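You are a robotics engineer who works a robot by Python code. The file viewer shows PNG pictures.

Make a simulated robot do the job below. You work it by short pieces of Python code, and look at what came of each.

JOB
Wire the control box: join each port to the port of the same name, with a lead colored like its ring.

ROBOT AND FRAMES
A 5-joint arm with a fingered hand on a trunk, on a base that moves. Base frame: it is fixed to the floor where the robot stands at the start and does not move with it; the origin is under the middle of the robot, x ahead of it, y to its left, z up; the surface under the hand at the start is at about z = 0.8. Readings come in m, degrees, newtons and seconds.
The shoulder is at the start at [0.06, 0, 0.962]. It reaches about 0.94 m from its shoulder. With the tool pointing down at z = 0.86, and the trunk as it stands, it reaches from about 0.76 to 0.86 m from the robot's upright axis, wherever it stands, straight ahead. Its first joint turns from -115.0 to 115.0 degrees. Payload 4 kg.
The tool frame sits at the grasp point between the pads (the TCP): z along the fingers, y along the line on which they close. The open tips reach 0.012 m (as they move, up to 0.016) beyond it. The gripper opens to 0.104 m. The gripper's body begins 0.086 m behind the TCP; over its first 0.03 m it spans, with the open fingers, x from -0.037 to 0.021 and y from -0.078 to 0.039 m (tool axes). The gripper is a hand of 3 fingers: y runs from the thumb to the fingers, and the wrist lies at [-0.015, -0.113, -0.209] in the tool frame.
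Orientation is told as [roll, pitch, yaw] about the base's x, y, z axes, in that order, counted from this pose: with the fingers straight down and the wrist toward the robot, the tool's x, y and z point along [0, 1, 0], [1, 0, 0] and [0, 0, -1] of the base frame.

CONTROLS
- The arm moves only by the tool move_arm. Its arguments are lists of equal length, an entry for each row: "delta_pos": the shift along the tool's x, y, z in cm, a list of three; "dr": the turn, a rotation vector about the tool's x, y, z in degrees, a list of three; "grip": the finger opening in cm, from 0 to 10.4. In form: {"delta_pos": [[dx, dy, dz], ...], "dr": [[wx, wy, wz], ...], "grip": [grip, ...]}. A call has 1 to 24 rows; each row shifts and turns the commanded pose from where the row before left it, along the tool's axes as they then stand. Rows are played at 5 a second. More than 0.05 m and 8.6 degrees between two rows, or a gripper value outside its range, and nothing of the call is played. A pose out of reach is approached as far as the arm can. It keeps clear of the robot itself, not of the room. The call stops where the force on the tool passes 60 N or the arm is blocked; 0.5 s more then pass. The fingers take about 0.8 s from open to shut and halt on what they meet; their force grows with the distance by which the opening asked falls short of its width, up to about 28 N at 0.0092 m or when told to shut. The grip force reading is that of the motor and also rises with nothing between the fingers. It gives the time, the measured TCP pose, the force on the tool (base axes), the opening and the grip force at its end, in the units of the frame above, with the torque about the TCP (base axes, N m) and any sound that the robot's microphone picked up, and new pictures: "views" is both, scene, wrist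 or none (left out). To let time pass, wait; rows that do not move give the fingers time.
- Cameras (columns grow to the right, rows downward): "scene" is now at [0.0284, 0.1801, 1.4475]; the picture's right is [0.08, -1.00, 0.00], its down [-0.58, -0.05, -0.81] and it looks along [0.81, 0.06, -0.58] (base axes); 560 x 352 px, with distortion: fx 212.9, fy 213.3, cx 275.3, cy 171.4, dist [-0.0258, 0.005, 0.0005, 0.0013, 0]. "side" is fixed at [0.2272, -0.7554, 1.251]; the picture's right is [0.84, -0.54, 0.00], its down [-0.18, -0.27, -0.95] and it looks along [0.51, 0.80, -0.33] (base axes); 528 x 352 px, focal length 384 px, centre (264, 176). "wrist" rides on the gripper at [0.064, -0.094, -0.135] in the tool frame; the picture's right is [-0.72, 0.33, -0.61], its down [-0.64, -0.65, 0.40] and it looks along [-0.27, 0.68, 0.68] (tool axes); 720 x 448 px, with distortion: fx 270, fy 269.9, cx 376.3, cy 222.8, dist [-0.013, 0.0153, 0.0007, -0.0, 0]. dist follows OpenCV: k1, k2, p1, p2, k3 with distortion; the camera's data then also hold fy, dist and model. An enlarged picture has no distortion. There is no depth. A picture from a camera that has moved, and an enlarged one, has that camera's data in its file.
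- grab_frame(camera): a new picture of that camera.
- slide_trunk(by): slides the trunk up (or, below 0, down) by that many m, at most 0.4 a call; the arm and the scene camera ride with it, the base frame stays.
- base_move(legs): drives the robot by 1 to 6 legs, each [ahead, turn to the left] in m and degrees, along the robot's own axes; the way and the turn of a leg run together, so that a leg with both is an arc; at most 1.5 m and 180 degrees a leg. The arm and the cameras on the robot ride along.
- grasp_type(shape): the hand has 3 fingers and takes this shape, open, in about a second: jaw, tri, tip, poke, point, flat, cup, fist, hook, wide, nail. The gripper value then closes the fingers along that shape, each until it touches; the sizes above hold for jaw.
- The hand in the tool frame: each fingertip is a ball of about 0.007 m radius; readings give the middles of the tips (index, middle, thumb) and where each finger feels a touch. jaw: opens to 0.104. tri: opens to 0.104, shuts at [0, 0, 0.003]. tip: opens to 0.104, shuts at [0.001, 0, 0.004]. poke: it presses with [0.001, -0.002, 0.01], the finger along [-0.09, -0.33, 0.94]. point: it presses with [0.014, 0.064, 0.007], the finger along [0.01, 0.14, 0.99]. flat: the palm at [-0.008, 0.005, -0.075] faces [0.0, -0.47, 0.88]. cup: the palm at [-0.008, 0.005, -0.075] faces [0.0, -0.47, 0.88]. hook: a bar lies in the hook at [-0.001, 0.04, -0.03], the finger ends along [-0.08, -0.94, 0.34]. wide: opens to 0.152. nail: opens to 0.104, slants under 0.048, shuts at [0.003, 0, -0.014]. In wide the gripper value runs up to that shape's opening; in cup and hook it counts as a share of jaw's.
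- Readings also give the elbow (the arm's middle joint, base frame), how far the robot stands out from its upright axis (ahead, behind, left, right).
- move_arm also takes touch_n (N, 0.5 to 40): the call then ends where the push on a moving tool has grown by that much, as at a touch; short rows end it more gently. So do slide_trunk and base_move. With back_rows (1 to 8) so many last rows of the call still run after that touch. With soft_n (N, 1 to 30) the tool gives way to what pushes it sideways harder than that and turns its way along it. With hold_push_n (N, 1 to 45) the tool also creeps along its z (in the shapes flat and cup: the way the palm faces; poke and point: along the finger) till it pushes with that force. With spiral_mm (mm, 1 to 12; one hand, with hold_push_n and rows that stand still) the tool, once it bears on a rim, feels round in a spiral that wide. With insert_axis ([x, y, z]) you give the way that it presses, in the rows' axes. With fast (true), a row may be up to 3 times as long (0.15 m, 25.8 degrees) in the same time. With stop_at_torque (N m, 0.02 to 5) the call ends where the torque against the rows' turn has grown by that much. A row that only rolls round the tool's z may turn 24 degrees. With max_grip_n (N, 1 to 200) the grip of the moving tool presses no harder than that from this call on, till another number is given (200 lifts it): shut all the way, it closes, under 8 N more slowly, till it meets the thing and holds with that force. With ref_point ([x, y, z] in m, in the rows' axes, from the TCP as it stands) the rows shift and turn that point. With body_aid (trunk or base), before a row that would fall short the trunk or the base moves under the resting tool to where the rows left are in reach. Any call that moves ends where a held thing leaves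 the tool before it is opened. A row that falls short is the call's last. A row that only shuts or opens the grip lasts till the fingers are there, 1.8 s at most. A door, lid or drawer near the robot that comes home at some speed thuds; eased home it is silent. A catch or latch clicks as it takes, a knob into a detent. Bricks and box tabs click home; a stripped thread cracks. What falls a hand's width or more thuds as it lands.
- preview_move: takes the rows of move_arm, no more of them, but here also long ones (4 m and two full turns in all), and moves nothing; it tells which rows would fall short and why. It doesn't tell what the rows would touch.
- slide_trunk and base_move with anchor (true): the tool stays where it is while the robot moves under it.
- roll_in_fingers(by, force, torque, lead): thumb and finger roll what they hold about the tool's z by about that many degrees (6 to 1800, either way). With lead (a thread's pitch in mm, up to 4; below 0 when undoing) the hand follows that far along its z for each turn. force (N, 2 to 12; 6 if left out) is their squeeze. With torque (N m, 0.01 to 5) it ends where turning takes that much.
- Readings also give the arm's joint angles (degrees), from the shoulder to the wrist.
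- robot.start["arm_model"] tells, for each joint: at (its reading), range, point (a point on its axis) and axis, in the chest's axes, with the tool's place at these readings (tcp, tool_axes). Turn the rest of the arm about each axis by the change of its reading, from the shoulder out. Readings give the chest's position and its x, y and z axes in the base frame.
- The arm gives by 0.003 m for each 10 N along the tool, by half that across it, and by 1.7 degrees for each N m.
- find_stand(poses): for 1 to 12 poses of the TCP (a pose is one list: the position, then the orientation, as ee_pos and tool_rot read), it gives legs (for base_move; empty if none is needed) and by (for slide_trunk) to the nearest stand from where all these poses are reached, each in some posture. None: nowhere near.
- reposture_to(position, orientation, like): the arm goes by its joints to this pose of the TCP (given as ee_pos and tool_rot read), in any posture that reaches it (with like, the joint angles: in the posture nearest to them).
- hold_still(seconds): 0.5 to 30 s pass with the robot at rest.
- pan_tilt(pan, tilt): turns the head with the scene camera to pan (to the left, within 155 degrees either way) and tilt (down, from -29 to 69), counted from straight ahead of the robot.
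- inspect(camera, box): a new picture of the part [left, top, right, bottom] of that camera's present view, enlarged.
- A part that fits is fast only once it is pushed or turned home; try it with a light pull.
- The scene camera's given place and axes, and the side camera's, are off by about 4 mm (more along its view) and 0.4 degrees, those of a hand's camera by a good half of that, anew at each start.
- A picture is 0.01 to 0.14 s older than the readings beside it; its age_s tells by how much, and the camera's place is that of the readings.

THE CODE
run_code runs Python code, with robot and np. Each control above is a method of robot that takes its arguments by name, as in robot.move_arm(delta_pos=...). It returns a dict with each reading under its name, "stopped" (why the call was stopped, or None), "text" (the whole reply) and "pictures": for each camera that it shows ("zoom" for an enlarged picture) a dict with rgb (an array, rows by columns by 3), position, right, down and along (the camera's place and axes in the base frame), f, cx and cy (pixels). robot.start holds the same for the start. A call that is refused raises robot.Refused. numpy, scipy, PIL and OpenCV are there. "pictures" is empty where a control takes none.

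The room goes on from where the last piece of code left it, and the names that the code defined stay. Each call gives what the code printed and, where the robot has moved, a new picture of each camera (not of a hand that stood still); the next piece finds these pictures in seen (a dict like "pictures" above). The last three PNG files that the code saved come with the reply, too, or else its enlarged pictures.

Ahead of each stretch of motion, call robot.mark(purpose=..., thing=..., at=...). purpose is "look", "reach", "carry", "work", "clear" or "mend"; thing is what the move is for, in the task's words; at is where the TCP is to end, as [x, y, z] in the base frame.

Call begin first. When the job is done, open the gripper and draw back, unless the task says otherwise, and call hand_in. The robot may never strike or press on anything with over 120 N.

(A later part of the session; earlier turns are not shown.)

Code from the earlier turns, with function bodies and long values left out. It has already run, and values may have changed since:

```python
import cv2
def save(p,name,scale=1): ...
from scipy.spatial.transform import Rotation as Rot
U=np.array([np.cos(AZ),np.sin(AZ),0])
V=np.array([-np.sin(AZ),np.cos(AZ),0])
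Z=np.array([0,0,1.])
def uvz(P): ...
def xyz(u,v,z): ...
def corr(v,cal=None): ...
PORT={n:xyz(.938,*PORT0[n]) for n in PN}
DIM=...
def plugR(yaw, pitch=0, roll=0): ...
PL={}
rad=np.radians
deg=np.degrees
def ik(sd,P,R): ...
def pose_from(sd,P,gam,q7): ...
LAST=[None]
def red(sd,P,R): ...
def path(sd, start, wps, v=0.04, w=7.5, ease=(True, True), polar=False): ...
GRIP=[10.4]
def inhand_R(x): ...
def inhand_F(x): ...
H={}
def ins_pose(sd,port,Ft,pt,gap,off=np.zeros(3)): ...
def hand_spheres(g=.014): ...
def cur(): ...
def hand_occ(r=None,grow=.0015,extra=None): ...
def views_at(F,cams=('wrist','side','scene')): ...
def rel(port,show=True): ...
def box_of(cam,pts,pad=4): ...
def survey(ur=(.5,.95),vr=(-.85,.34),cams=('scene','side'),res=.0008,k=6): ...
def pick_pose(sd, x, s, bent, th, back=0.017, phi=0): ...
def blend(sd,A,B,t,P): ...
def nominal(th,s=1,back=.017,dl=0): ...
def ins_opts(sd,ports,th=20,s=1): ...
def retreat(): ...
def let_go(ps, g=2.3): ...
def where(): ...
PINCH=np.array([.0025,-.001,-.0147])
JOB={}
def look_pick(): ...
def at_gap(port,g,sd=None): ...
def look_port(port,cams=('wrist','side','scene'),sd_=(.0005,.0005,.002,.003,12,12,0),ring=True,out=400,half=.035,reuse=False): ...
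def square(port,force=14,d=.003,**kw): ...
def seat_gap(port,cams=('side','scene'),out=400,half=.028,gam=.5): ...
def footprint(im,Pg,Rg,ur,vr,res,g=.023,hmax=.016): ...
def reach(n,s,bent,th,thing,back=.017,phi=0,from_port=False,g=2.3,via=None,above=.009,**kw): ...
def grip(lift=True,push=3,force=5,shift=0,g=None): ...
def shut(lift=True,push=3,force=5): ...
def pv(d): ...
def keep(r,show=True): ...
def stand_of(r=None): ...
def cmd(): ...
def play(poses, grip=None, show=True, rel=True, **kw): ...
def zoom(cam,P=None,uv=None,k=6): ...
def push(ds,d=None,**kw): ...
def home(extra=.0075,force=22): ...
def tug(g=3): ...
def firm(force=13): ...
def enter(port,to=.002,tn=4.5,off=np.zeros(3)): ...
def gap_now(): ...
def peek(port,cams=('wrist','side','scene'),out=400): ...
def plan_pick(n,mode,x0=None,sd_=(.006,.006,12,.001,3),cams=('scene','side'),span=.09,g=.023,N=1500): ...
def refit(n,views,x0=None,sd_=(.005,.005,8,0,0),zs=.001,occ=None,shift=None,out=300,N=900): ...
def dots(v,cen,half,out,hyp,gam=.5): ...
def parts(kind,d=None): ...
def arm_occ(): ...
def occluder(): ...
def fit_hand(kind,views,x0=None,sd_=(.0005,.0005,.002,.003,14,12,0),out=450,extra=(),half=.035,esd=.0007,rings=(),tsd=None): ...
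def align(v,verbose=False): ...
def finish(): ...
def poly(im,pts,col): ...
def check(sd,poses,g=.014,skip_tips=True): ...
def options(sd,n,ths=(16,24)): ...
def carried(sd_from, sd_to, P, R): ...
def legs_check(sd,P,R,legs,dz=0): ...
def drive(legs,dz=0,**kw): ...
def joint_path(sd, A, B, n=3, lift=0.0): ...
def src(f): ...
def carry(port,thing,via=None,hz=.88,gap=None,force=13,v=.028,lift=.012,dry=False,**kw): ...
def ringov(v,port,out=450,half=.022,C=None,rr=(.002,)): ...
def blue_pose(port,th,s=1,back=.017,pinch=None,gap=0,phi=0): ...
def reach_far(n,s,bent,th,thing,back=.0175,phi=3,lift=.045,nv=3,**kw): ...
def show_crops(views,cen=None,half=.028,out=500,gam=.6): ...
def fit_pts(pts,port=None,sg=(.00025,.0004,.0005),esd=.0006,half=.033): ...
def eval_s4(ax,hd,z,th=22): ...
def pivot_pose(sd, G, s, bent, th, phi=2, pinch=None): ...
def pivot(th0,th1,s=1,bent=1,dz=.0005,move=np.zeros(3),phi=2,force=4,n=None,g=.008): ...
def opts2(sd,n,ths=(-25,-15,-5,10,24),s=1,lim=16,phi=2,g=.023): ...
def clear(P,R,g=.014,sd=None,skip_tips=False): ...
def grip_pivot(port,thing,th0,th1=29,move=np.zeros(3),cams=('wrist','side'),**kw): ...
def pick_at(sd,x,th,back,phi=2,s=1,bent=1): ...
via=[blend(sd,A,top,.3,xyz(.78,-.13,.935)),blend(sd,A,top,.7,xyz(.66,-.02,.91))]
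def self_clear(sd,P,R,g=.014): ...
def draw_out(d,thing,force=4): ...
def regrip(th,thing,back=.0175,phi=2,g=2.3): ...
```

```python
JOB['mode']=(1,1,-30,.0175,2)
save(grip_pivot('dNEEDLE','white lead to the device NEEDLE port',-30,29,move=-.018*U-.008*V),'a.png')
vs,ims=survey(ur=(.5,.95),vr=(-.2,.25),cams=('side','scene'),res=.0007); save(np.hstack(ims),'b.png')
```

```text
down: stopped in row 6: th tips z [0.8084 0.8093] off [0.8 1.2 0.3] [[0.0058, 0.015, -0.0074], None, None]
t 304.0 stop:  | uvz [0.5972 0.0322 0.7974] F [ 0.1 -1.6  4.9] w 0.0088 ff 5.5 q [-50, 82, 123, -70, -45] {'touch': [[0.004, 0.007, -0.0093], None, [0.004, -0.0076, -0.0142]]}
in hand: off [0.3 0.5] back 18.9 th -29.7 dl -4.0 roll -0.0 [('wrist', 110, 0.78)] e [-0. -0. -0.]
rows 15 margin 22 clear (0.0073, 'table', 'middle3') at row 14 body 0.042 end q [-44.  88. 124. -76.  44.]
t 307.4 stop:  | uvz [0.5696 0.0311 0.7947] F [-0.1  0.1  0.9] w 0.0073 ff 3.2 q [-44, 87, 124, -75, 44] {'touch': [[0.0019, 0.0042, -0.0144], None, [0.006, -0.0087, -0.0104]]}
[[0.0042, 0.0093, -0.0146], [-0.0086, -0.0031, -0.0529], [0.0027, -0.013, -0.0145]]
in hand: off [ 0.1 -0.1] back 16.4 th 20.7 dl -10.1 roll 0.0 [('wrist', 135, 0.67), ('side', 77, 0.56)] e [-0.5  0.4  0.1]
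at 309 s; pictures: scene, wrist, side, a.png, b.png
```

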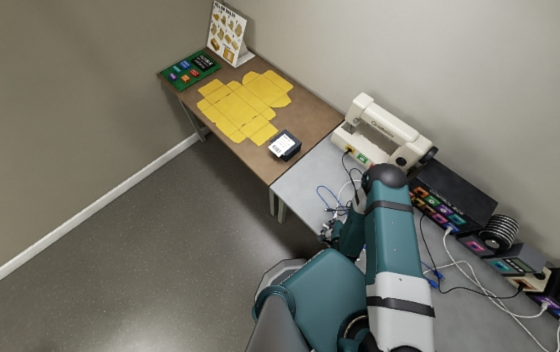

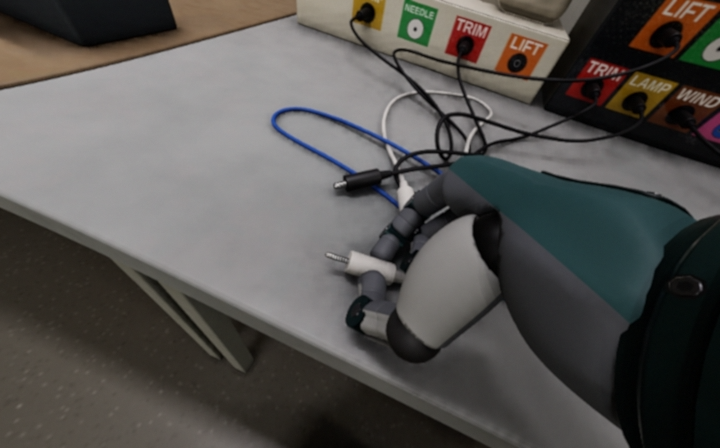

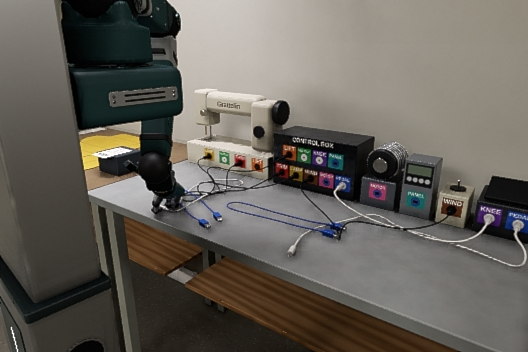

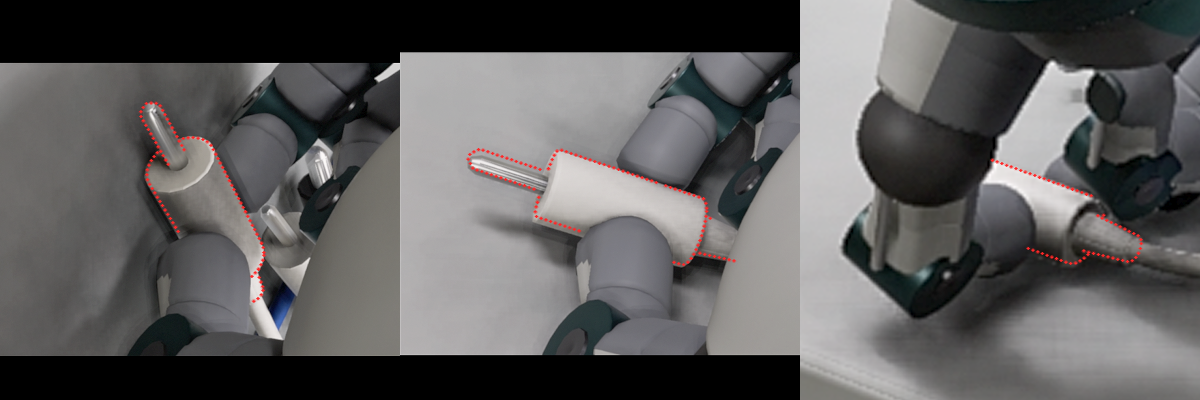

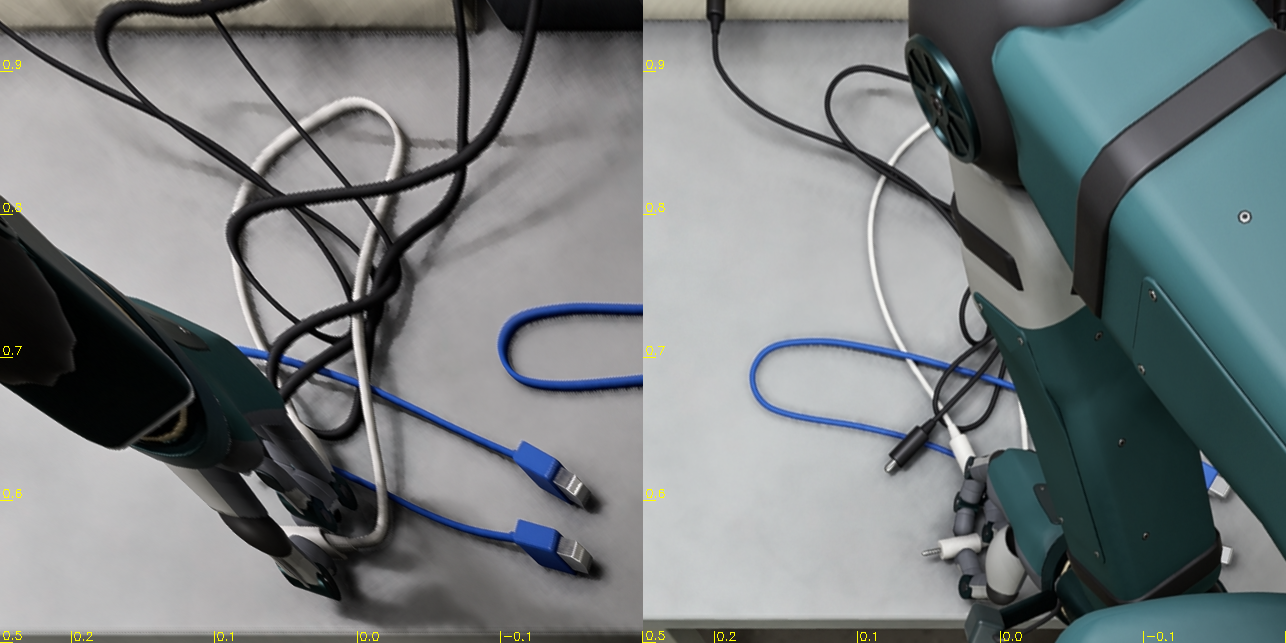

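```python
H['x'][4]=16; H['x'][5]=-4; H['F']=inhand_F(H['x']); H['B']=inhand_R(H['x'])
via=[(xyz(.61,.01,.87),.15),(xyz(.69,-.06,.93),.45),(xyz(.785,-.165,.94),.82)]
ps=carry('cNEEDLE','',via=via,gap=.026,dry=True)
save(carry('cNEEDLE','white lead to the control box NEEDLE port',via=via,gap=.026,sd_=(.0005,.0005,.002,.002,10,10,0)),'a.png')
save(robot.inspect(camera='side',box=[120,110,330,250])['pictures']['zoom']['rgb'],'b.png')
```

```text
seated: margin 66 (0.0088, 'cbox', 'thumb4')
rows 20 margin 10 clear (0.0177, 'table', 'middle3') at row 0 body 0.032 end q [-4. 66. 88. 17. 98.]
seated: margin 66 (0.0088, 'cbox', 'thumb4')
rows 20 margin 10 clear (0.0177, 'table', 'middle3') at row 0 body 0.032 end q [-4. 66. 88. 17. 98.]
t 313.0 stop:  | uvz [ 0.8961 -0.207   0.8994] F [ 0.5 -0.9 -1.1] w 0.0038 ff 5.7 q [-4, 65, 88, 17, 99] {'touch': [[0.0028, 0.0033, -0.0118], None, [0.0036, -0.0093, -0.0126]]}
in hand: off [-0.3 -1.9] back 14.4 th 7.2 dl 3.2 roll -0.0 [('wrist', 121, 0.36), ('side', 82, 0.38), ('scene', 65, 0.28)] e [ 0.6  0.1 -0.5]
tip-port uvz mm [-13.   -3.8   0.2] face gap 26.7 yaw -11.4 pitch 2.3
at 314 s; pictures: scene, wrist, side, a.png, b.png
```

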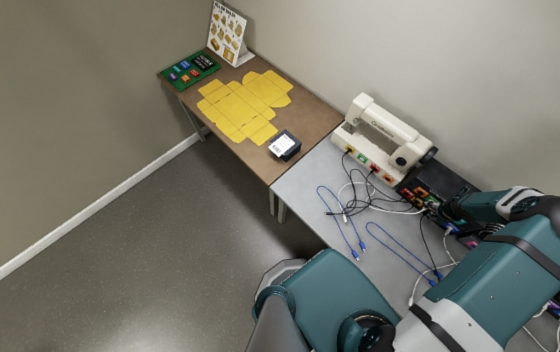

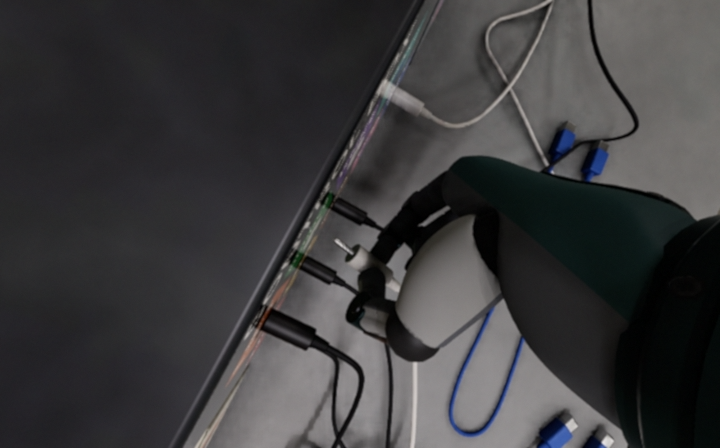

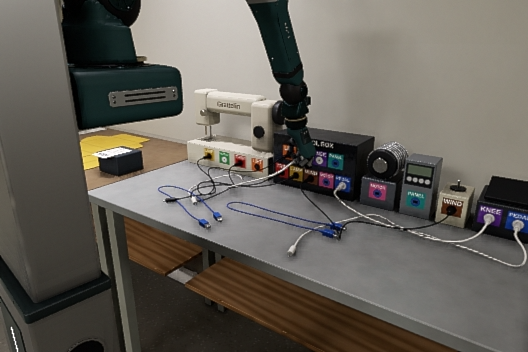

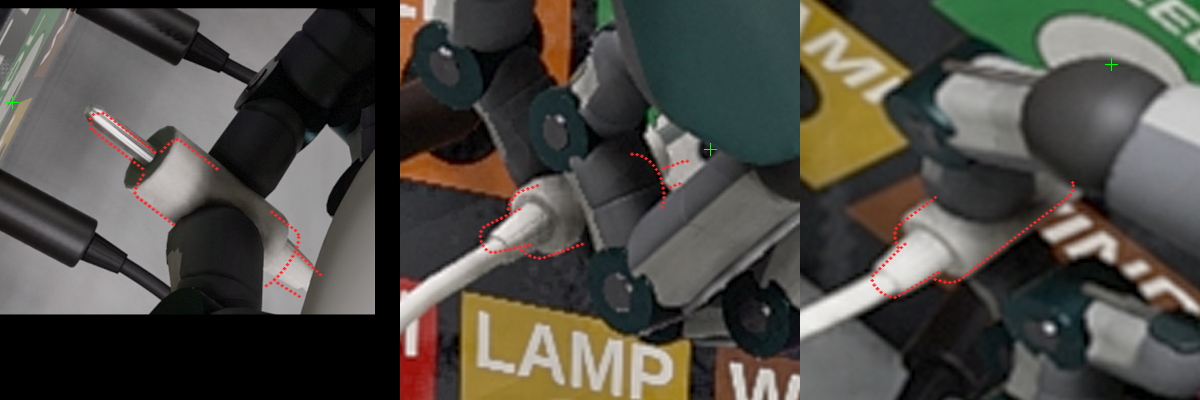

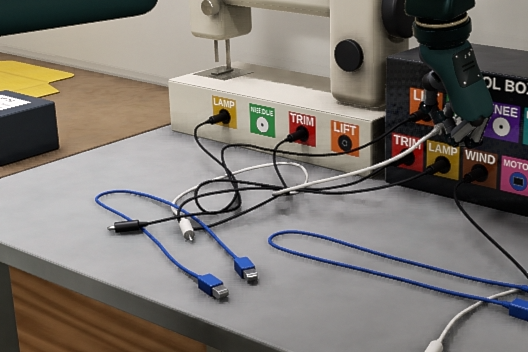

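```python
save(show_crops(JOB['views'],half=.033),'a.png'); print(LAST[0]['fingertips'])
```

```text
[[0.0037, 0.007, -0.0134], [-0.0087, -0.003, -0.0596], [0.003, -0.0118, -0.0152]]
at 314 s; pictures: a.png
```

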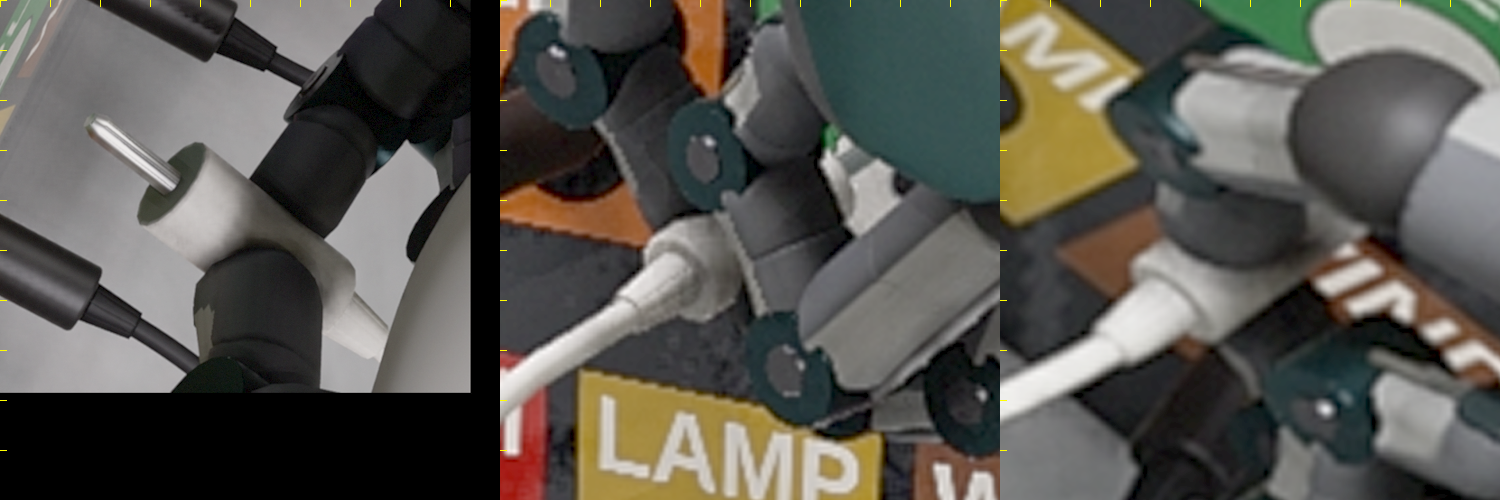

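```python
save(fit_pts([(0,14,(90,121)),(0,0,(172,183)),(0,-27.7,(335,303)),(1,-27.7,(190,272)),(1,-38.2,(130,309)),(2,-27.7,(178,296)),(2,-38.2,(113,345))]),'a.png')
sd=stand_of()
for g in (.014,.008,0): o=at_gap('cNEEDLE',g); print(g,clear(*o,.006,sd,True),ik(sd,*o)['q'].round(),ik(sd,*o)['mg'].round())
```

```text
in hand: off [0.  0.1] back 16.6 th -0.4 dl -3.3 roll -0.0 e [ 1.   1.1 -0.3] res [-0.6 -0.6  1.5  0.9 -1.9  0.  -2.   1.   0.1 -0.6  0.6  1.3  1.3  0.3]
tip-port uvz mm [-11.3  -3.7   7.6] face gap 24.7 yaw -10.9 pitch 12.3 
0.014 (0.0121, 'cbox', 'index9') [-4. 72. 70. 40. 88.] 75.0
0.008 (0.0061, 'cbox', 'index9') [-4. 73. 68. 41. 88.] 74.0
0 (-0.0019, 'cbox', 'index9') [-4. 74. 66. 43. 88.] 72.0
at 314 s; pictures: a.png
```

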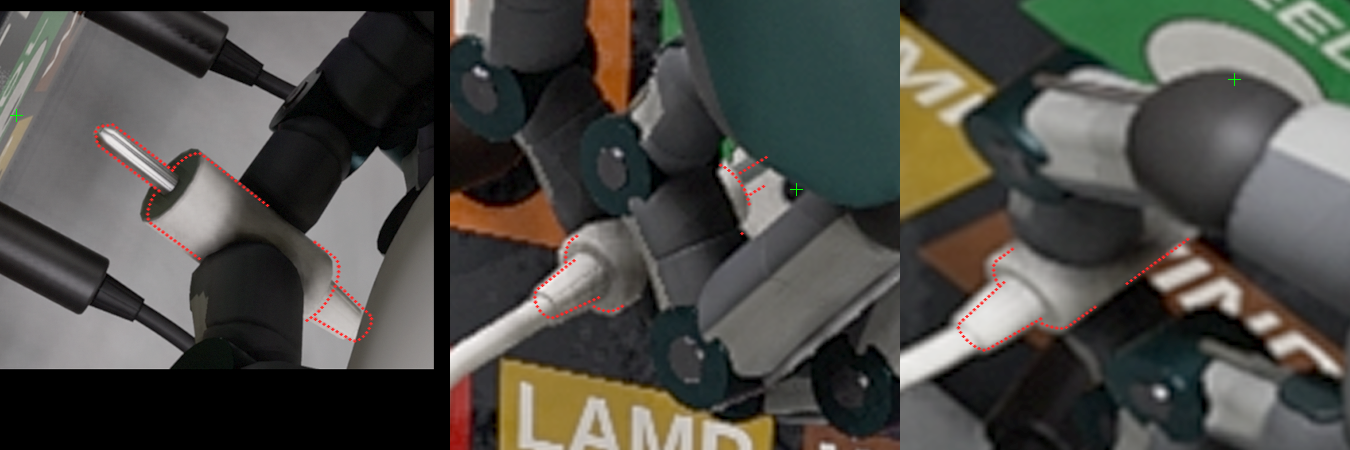

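```python
def tip_pose(port,d,k=None,off=np.zeros(3)):
    # hand angle kept; the pin's tip d in front of the hole
    sd=stand_of(); P,R=cur(); k=red(sd,P,R)[3:] if k is None else k; T=H['F']+H['B'][:,0]*DIM[H['kind']][3]
    for _ in range(4): P=PORT[port]+off-d*U-H['e']-R@T; R=pose_from(sd,P,*k)
    return P,R
sd=stand_of(); H['e']*=.5
ps=path(sd,cur(),[tip_pose('cNEEDLE',.0035)],v=.005,w=4); check(sd,ps,.006)
r=play(ps,0); print(r['fingertips'])
JOB['views']=views_at(PORT['cNEEDLE']-.018*U); save(show_crops(JOB['views'],cen=PORT['cNEEDLE']-.024*U,half=.034),'a.png')
P,R=cur(); F=P+R@H['F']; p=R@H['B'][:,0]
for c in JOB['cr']: print(c.name,[c.proj(F+(0 if c.name=='wrist' else H['e'])+s*1e-3*p).round().tolist() for s in (14,0,-27.7,-38.2)],c.proj(PORT['cNEEDLE']).round())
```

```text
rows 5 margin 60 clear (0.0254, 'cLIFT', 'thumb4') at row 4 body 0.231 end q [-5. 67. 85. 18. 99.]
t 315.4 stop:  | uvz [ 0.9039 -0.2027  0.8915] F [0.6 0.9 0.7] w 0.0043 ff 6.3 q [-5, 67, 85, 18, 99] {'touch': [[0.0029, 0.0026, -0.0121], None, [0.0045, -0.0094, -0.0131]]}
[[0.0041, 0.0084, -0.014], [-0.0087, -0.003, -0.0596], [0.003, -0.0118, -0.0152]]
wrist [[123.0, 182.0], [202.0, 242.0], [346.0, 350.0], [396.0, 389.0]] [ 91. 170.]
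side [[324.0, 217.0], [257.0, 258.0], [123.0, 339.0], [71.0, 371.0]] [339. 210.]
scene [[322.0, 152.0], [241.0, 211.0], [82.0, 328.0], [21.0, 373.0]] [337. 133.]
at 316 s; pictures: scene, wrist, side, a.png
```

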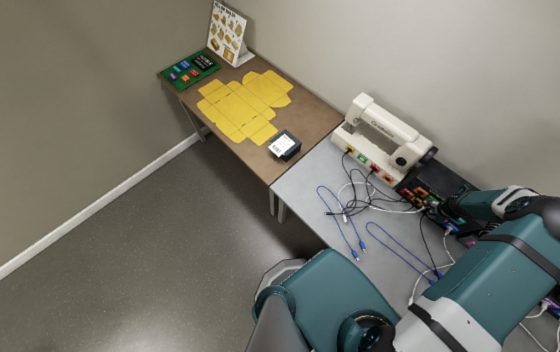

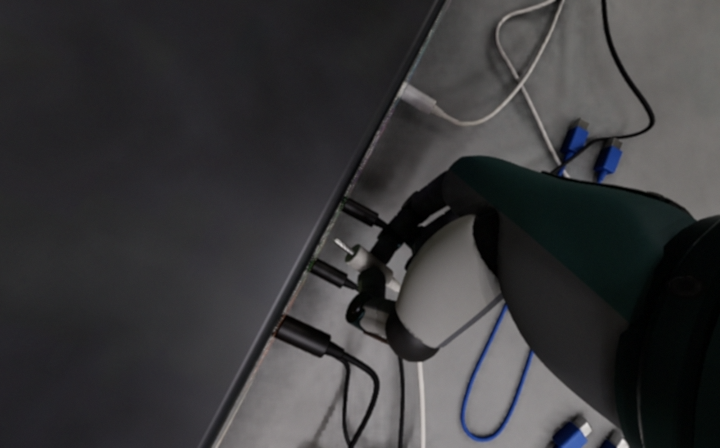

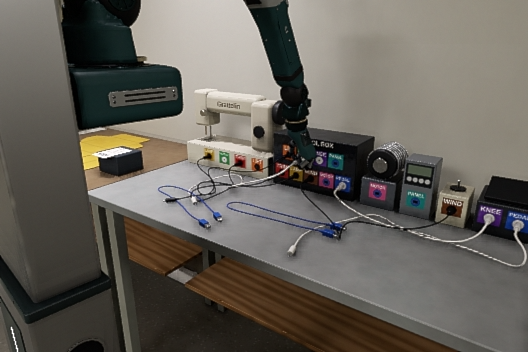

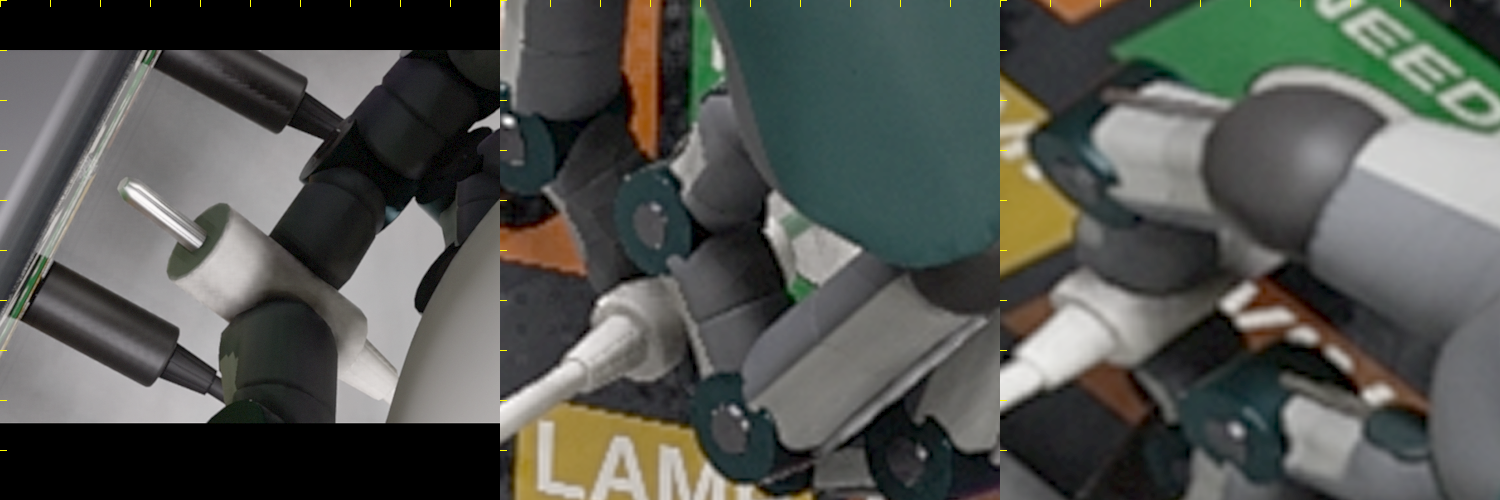

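```python
cr0=JOB['cr']
a=show_crops(JOB['views'][:2],cen=PORT['cNEEDLE']-.008*U,half=.016,out=600,gam=.8); cr1=JOB['cr']
for k,c in enumerate(cr1):
    t_=np.linspace(0,2*np.pi,48)[:,None]
    for q in c.proj(PORT['cNEEDLE']+.01155*(np.cos(t_)*V+np.sin(t_)*Z)): cv2.circle(a,(int(q[0])+600*k,int(q[1])),1,(255,0,0),-1)
    print(c.name,[c.proj(F+(0 if c.name=='wrist' else H['e'])+s*1e-3*p).round().tolist() for s in (14,7,0)],c.proj(PORT['cNEEDLE']).round())
save(a,'a.png')
```

```text
wrist [[245.0, 262.0], [346.0, 338.0], [445.0, 412.0]] [164. 232.]
side [[337.0, 285.0], [252.0, 337.0], [166.0, 389.0]] [375. 266.]
at 316 s; pictures: a.png
```

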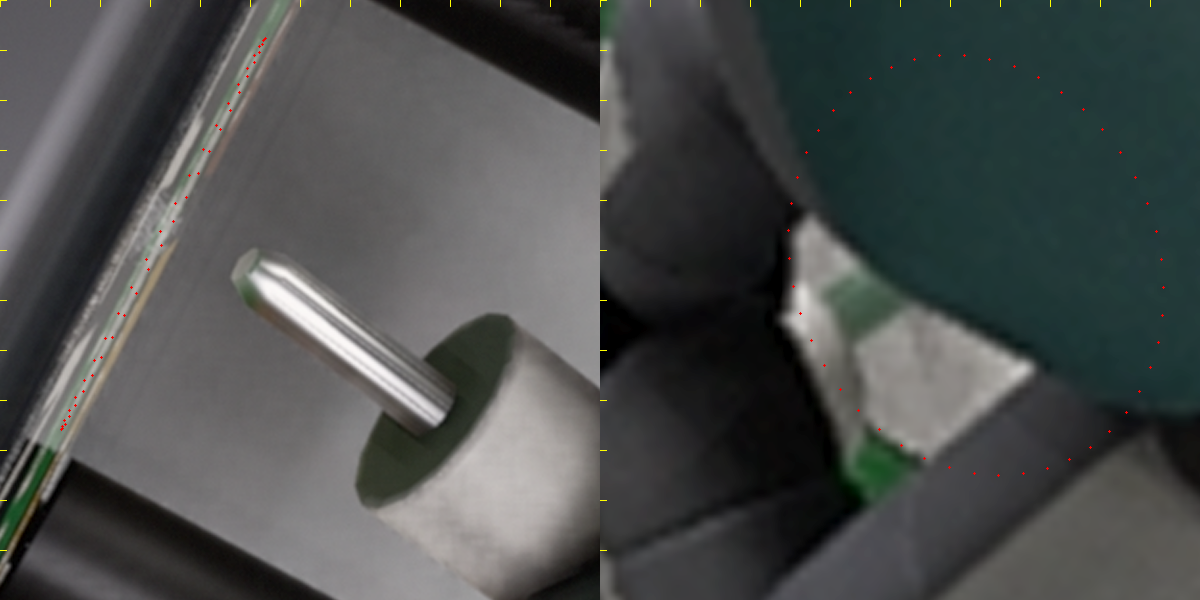

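```python
JOB['cr']=cr0+cr1; JOB['port']='cNEEDLE'
save(fit_pts([(3,14,(245,265)),(3,0,(437,411)),(0,-27.7,(350,352)),(1,-27.7,(136,332)),(1,-38.2,(77,368)),(4,7.6,(262,303)),(4,7.6,(262,303)),(2,-27.7,(88,325)),(2,-38.2,(25,372))]),'a.png')
```

```text
in hand: off [1.4 0.8] back 16.8 th -1.0 dl -4.4 roll -0.0 e [ 0.8  0.3 -0.3] res [-0.4  0.2  1.7  0.8 -1.9 -1.3 -2.8  0.5 -0.1 -0.5  0.4  0.2  0.4  0.2  0.6  0.7  1.3  0.1]
tip-port uvz mm [-3.7  0.   1.5] face gap 17.1 yaw -10.3 pitch 13.6
at 316 s; pictures: a.png
```

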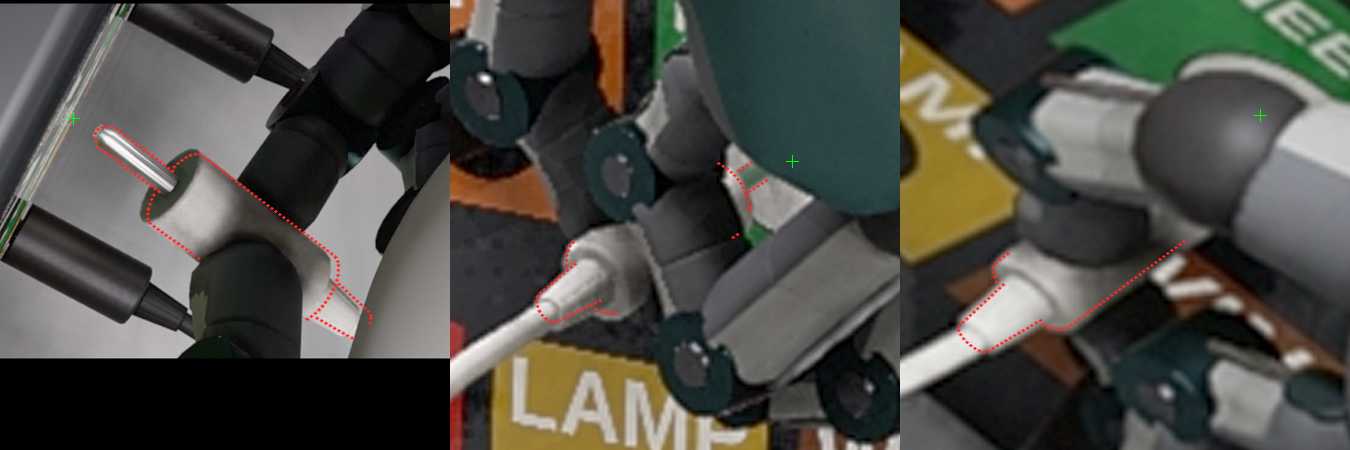

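```python
sd=stand_of(); P,R=cur(); p=R@H['B'][:,0]
robot.mark(purpose='work',thing='push the plug into the control box NEEDLE port',at=ins_pose(sd,'cNEEDLE',*nominal(17,1,.0165),0)[0].round(3).tolist())
lat=p-(p@U)*U
ps=[tip_pose('cNEEDLE',d*1e-3,off=lat*max(0,-d-.5)*1e-3) for d in (2.8,1.8,.6,-.6,-1.8,-3.0,-3.6)]; check(sd,ps,.006)
r=play(ps,0,touch_n=2.5,max_grip_n=6); rel('cNEEDLE'); print(r['fingertips'])
save(peek('cNEEDLE'),'a.png')
```

```text
rows 7 margin 63 clear (0.0189, 'cbox', 'thumb4') at row 6 body 0.234 end q [-5. 68. 83. 19. 99.]
t 317.6 stop:  | uvz [ 0.9104 -0.2031  0.8907] F [-1.2  0.4  0.3] w 0.0045 ff 3.1 q [-5, 68, 83, 19, 99] {'touch': [[0.0033, 0.0034, -0.0137], None, [0.0031, -0.0088, -0.0129]]}
tip-port uvz mm [ 2.8 -0.4  0.7] face gap 10.5 yaw -10.3 pitch 13.5 
[[0.0042, 0.0078, -0.0131], [-0.0075, -0.0025, -0.0533], [0.0036, -0.0126, -0.0157]]
at 318 s; pictures: scene, wrist, side, a.png
```

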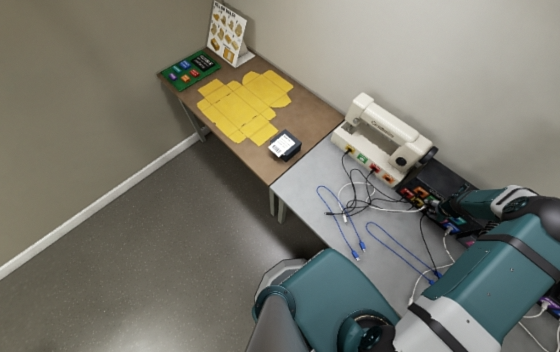

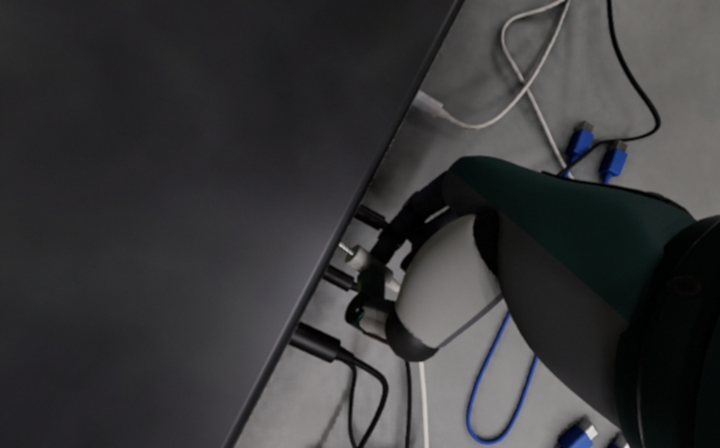

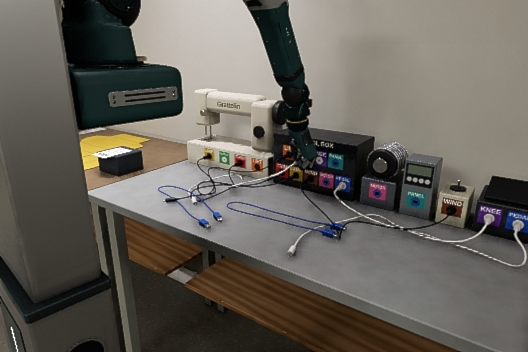

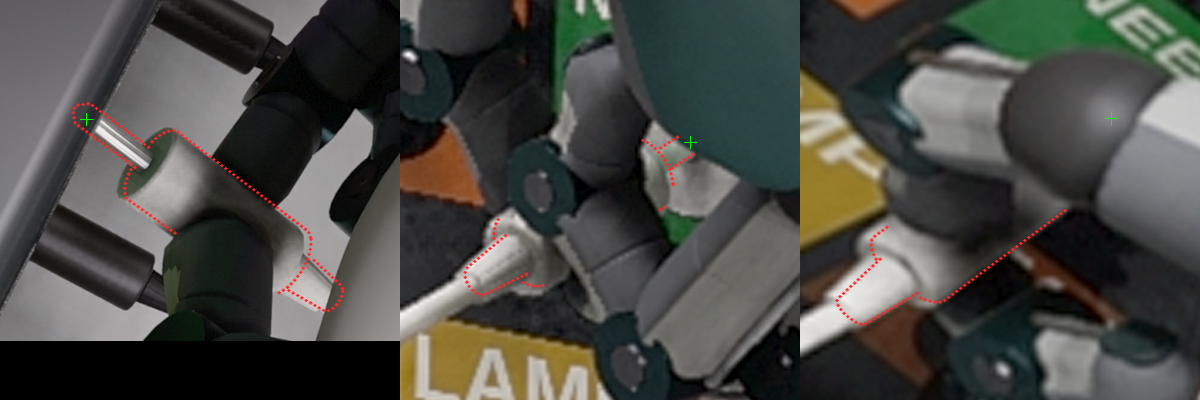

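```python
def set_hand(th=None,dl=None,back=None):
    if th is not None: H['x'][4]=th
    if dl is not None: H['x'][5]=dl
    if back is not None: H['x'][3]=back
    H['F']=inhand_F(H['x']); H['B']=inhand_R(H['x'])
sd=stand_of(); P,R=cur(); set_hand(17,-3); tg=at_gap('cNEEDLE',.0098); print(uvz(tg[0]-P)*1e3,deg(Rot.from_matrix(R.T@tg[1]).magnitude()))
ps=[blend(sd,(P,R),tg,t,P*(1-t)+tg[0]*t) for t in np.linspace(0,1,8)[1:]]; check(sd,ps,.006)
r=play(ps,0,touch_n=4,max_grip_n=6); rel('cNEEDLE'); print(r['fingertips'])
save(peek('cNEEDLE'),'a.png')
```

```text
[ 0.3525 -5.0121  6.5143] 1.565041433616656
rows 7 margin 62 clear (0.0198, 'cbox', 'thumb4') at row 0 body 0.234 end q [-4. 67. 85. 17. 98.]
t 319.7 stop:  | uvz [ 0.9108 -0.2073  0.8968] F [ 0.1  2.3 -0.3] w 0.0045 ff 2.9 q [-4, 67, 85, 17, 98] {'touch': [[0.0037, 0.0029, -0.0122], None, [0.0059, -0.0093, -0.009]]}
tip-port uvz mm [ 4.3  0.8 -0.4] face gap 9.7 yaw -0.1 pitch 0.0 
[[0.0042, 0.0075, -0.0139], [-0.0094, -0.0025, -0.054], [0.0017, -0.0126, -0.0137]]
at 321 s; pictures: scene, wrist, side, a.png
```

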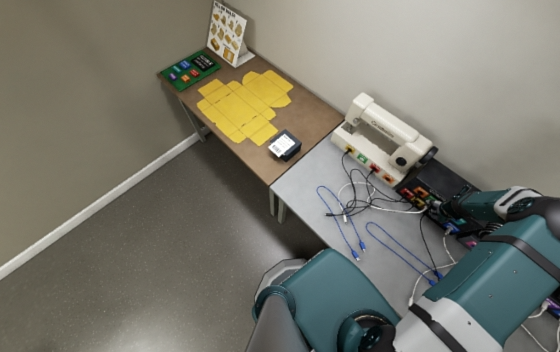

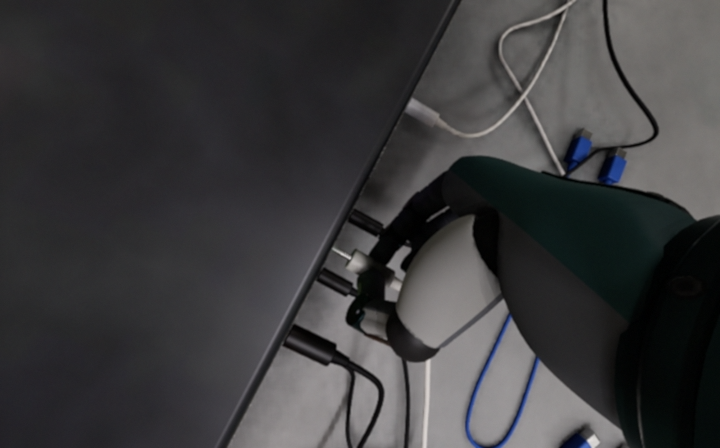

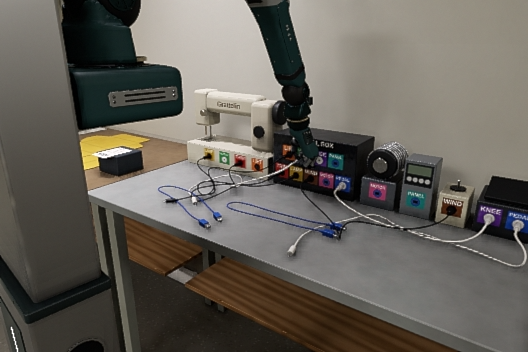

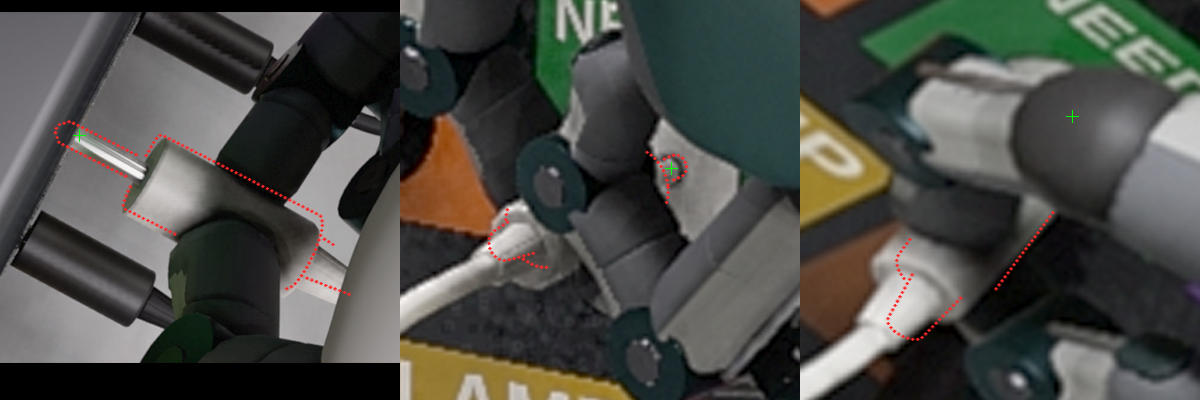

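```python
JOB['views']=views_at(PORT['cNEEDLE']-.018*U); save(show_crops(JOB['views'],cen=PORT['cNEEDLE']-.022*U,half=.031),'a.png')
P,R=cur(); F=P+R@H['F']; p=R@H['B'][:,0]
for c in JOB['cr']: print(c.name,[c.proj(F+(0 if c.name=='wrist' else H['e'])+s*1e-3*p).round().tolist() for s in (14,0,-27.7,-38.2)],c.proj(PORT['cNEEDLE']).round())
```

```text
wrist [[63.0, 160.0], [166.0, 212.0], [363.0, 311.0], [436.0, 348.0]] [ 91. 170.]
side [[350.0, 204.0], [294.0, 229.0], [180.0, 281.0], [135.0, 301.0]] [339. 210.]
scene [[347.0, 106.0], [291.0, 181.0], [179.0, 330.0], [136.0, 387.0]] [338. 132.]
at 321 s; pictures: a.png
```

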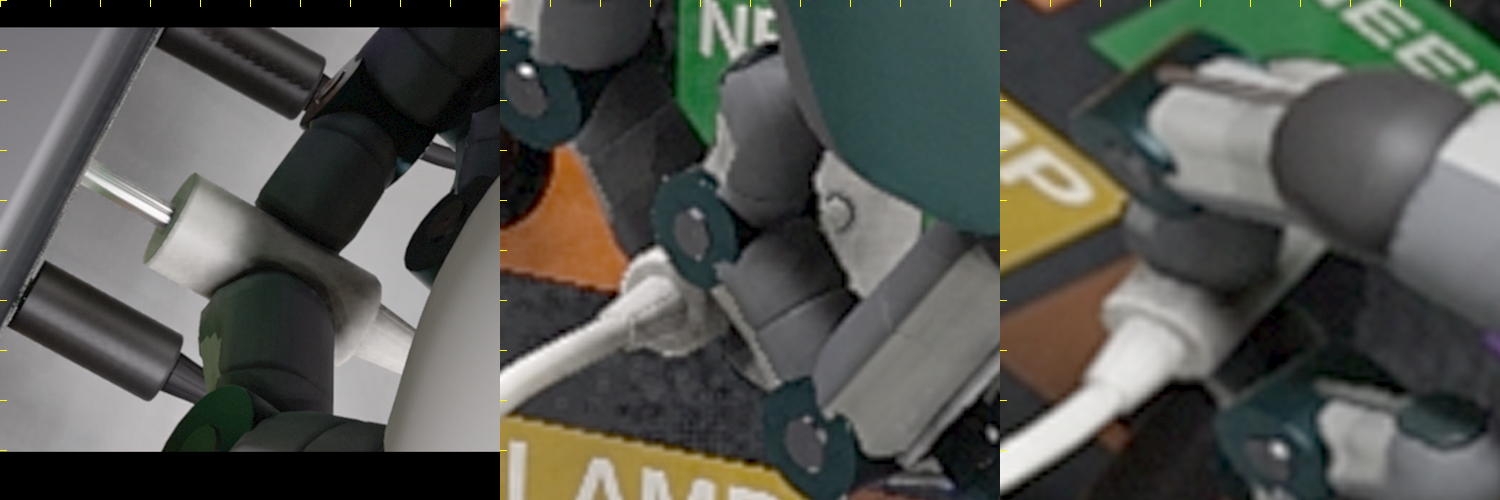

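```python
save(fit_pts([(0,10,(92,176)),(0,0,(169,218)),(0,-27.7,(364,318)),(1,10,(336,211)),(1,-27.7,(171,304)),(1,-38.2,(123,328)),(2,-27.7,(155,329)),(2,-38.2,(105,395))]),'a.png')
sd=stand_of(); print(clear(*at_gap('cNEEDLE',0),.006,sd,True),(uvz(at_gap('cNEEDLE',gap_now())[0]-cur()[0])*1e3).round(1))
```

```text
in hand: off [0.3 0.2] back 16.4 th 12.6 dl -4.5 roll -0.0 e [ 0.6  0.2 -0.8] res [ 2.4  1.1 -0.3 -0.9 -2.5 -0.3 -1.3  0.  -0.2 -0.7  0.3 -0.   0.3  1.8  0.6 -0.9]
tip-port uvz mm [3.4 0.6 0.1] face gap 10.5 yaw -1.6 pitch 4.4 
(0.008, 'cbox', 'thumb4') [-1.2 -1.4  2.2]
at 321 s; pictures: a.png
```

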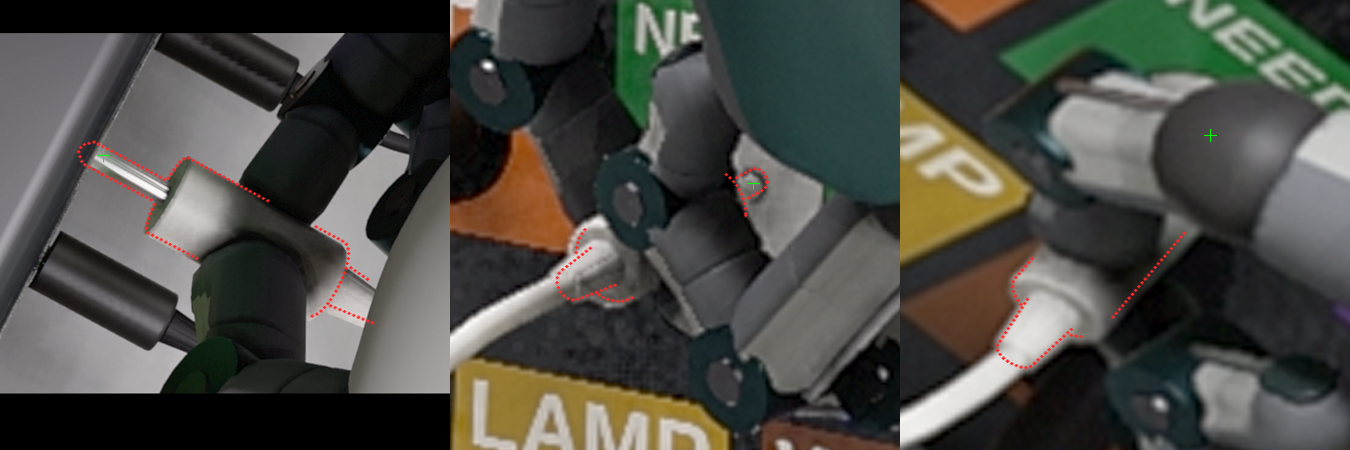

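```python
sd=stand_of(); P,R=cur(); set_hand(17,-3); g0=gap_now(); tg=at_gap('cNEEDLE',g0-.001); print((uvz(tg[0]-P)*1e3).round(1))
ps=[blend(sd,(P,R),tg,t,P*(1-t)+tg[0]*t) for t in (.4,.8,1)]+[at_gap('cNEEDLE',g) for g in np.arange(g0-.0025,.003,-.0016)]; check(sd,ps,.006)
r=play(ps,0,touch_n=4.5,max_grip_n=13); rel('cNEEDLE'); print(r['fingertips'])
save(peek('cNEEDLE'),'a.png')
```

```text
[ 1.  -1.4  2.2]
rows 7 margin 62 clear (0.0133, 'cbox', 'thumb4') at row 6 body 0.234 end q [-4. 67. 83. 18. 98.]
t 322.8 stop: stopped in row 7: the force on the tool changed by as much as was aske | uvz [ 0.9144 -0.2077  0.8986] F [1.6 2.4 0.7] w 0.0029 ff 12.7 q [-4, 67, 84, 17, 98] {'touch': [[0.0027, 0.0024, -0.0118], None, [0.006, -0.0093, -0.0085]]}
tip-port uvz mm [ 7.1  1.1 -0.4] face gap 6.9 yaw 0.1 pitch 0.0 
[[0.0045, 0.0064, -0.0135], [-0.0085, -0.0025, -0.0581], [0.0035, -0.0133, -0.0136]]
at 324 s; pictures: scene, wrist, side, a.png
```

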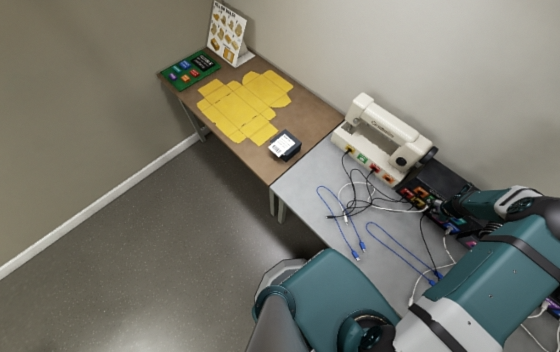

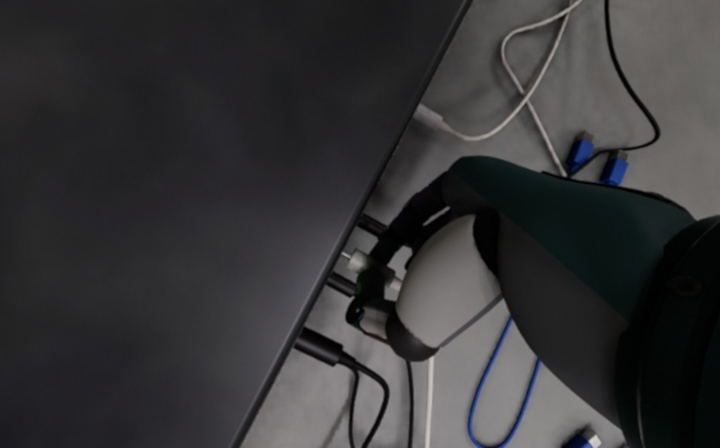

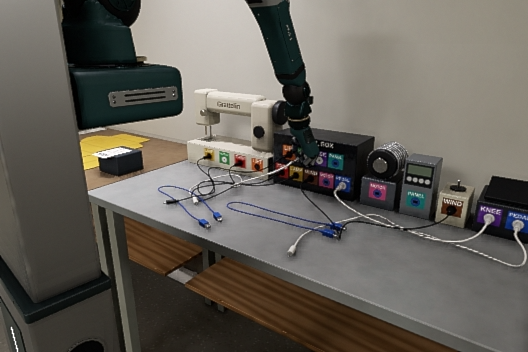

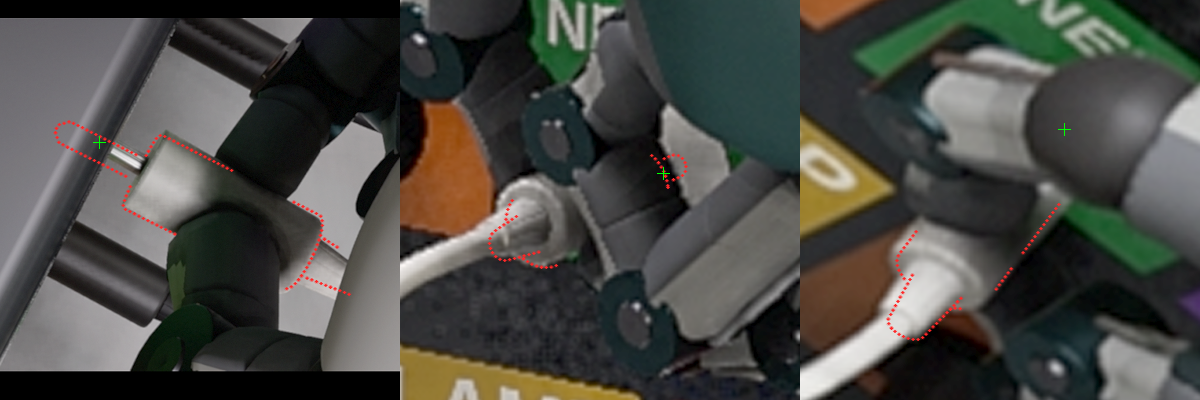

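```python
save(finish(),'a.png')
vs,ims=survey(ur=(.5,.95),vr=(-.25,.33),cams=('scene',),res=.0005); save(ims[0],'b.png')
```

```text
t 327.3 stop:  | uvz [ 0.9253 -0.2082  0.8983] F [-13.    3.   -0.7] w 0.0013 ff 27.0 q [-4, 68, 81, 20, 98] {'touch': [[0.0038, 0.0028, -0.0119], None, [0.0038, -0.0079, -0.0104]], 'heard': 'snap'}
  err mm [-3.9  0.9 -0.4] deg [-0.02  0.28 -0.03]
gap by the hand -4.1 mm [[0.0045, 0.0064, -0.0135], [-0.0075, -0.0021, -0.0588], [0.0006, -0.0109, -0.015]]
pull 1.3 N ff 2.6 None None moved 2.9
at 330 s; pictures: scene, wrist, side, a.png, b.png
```

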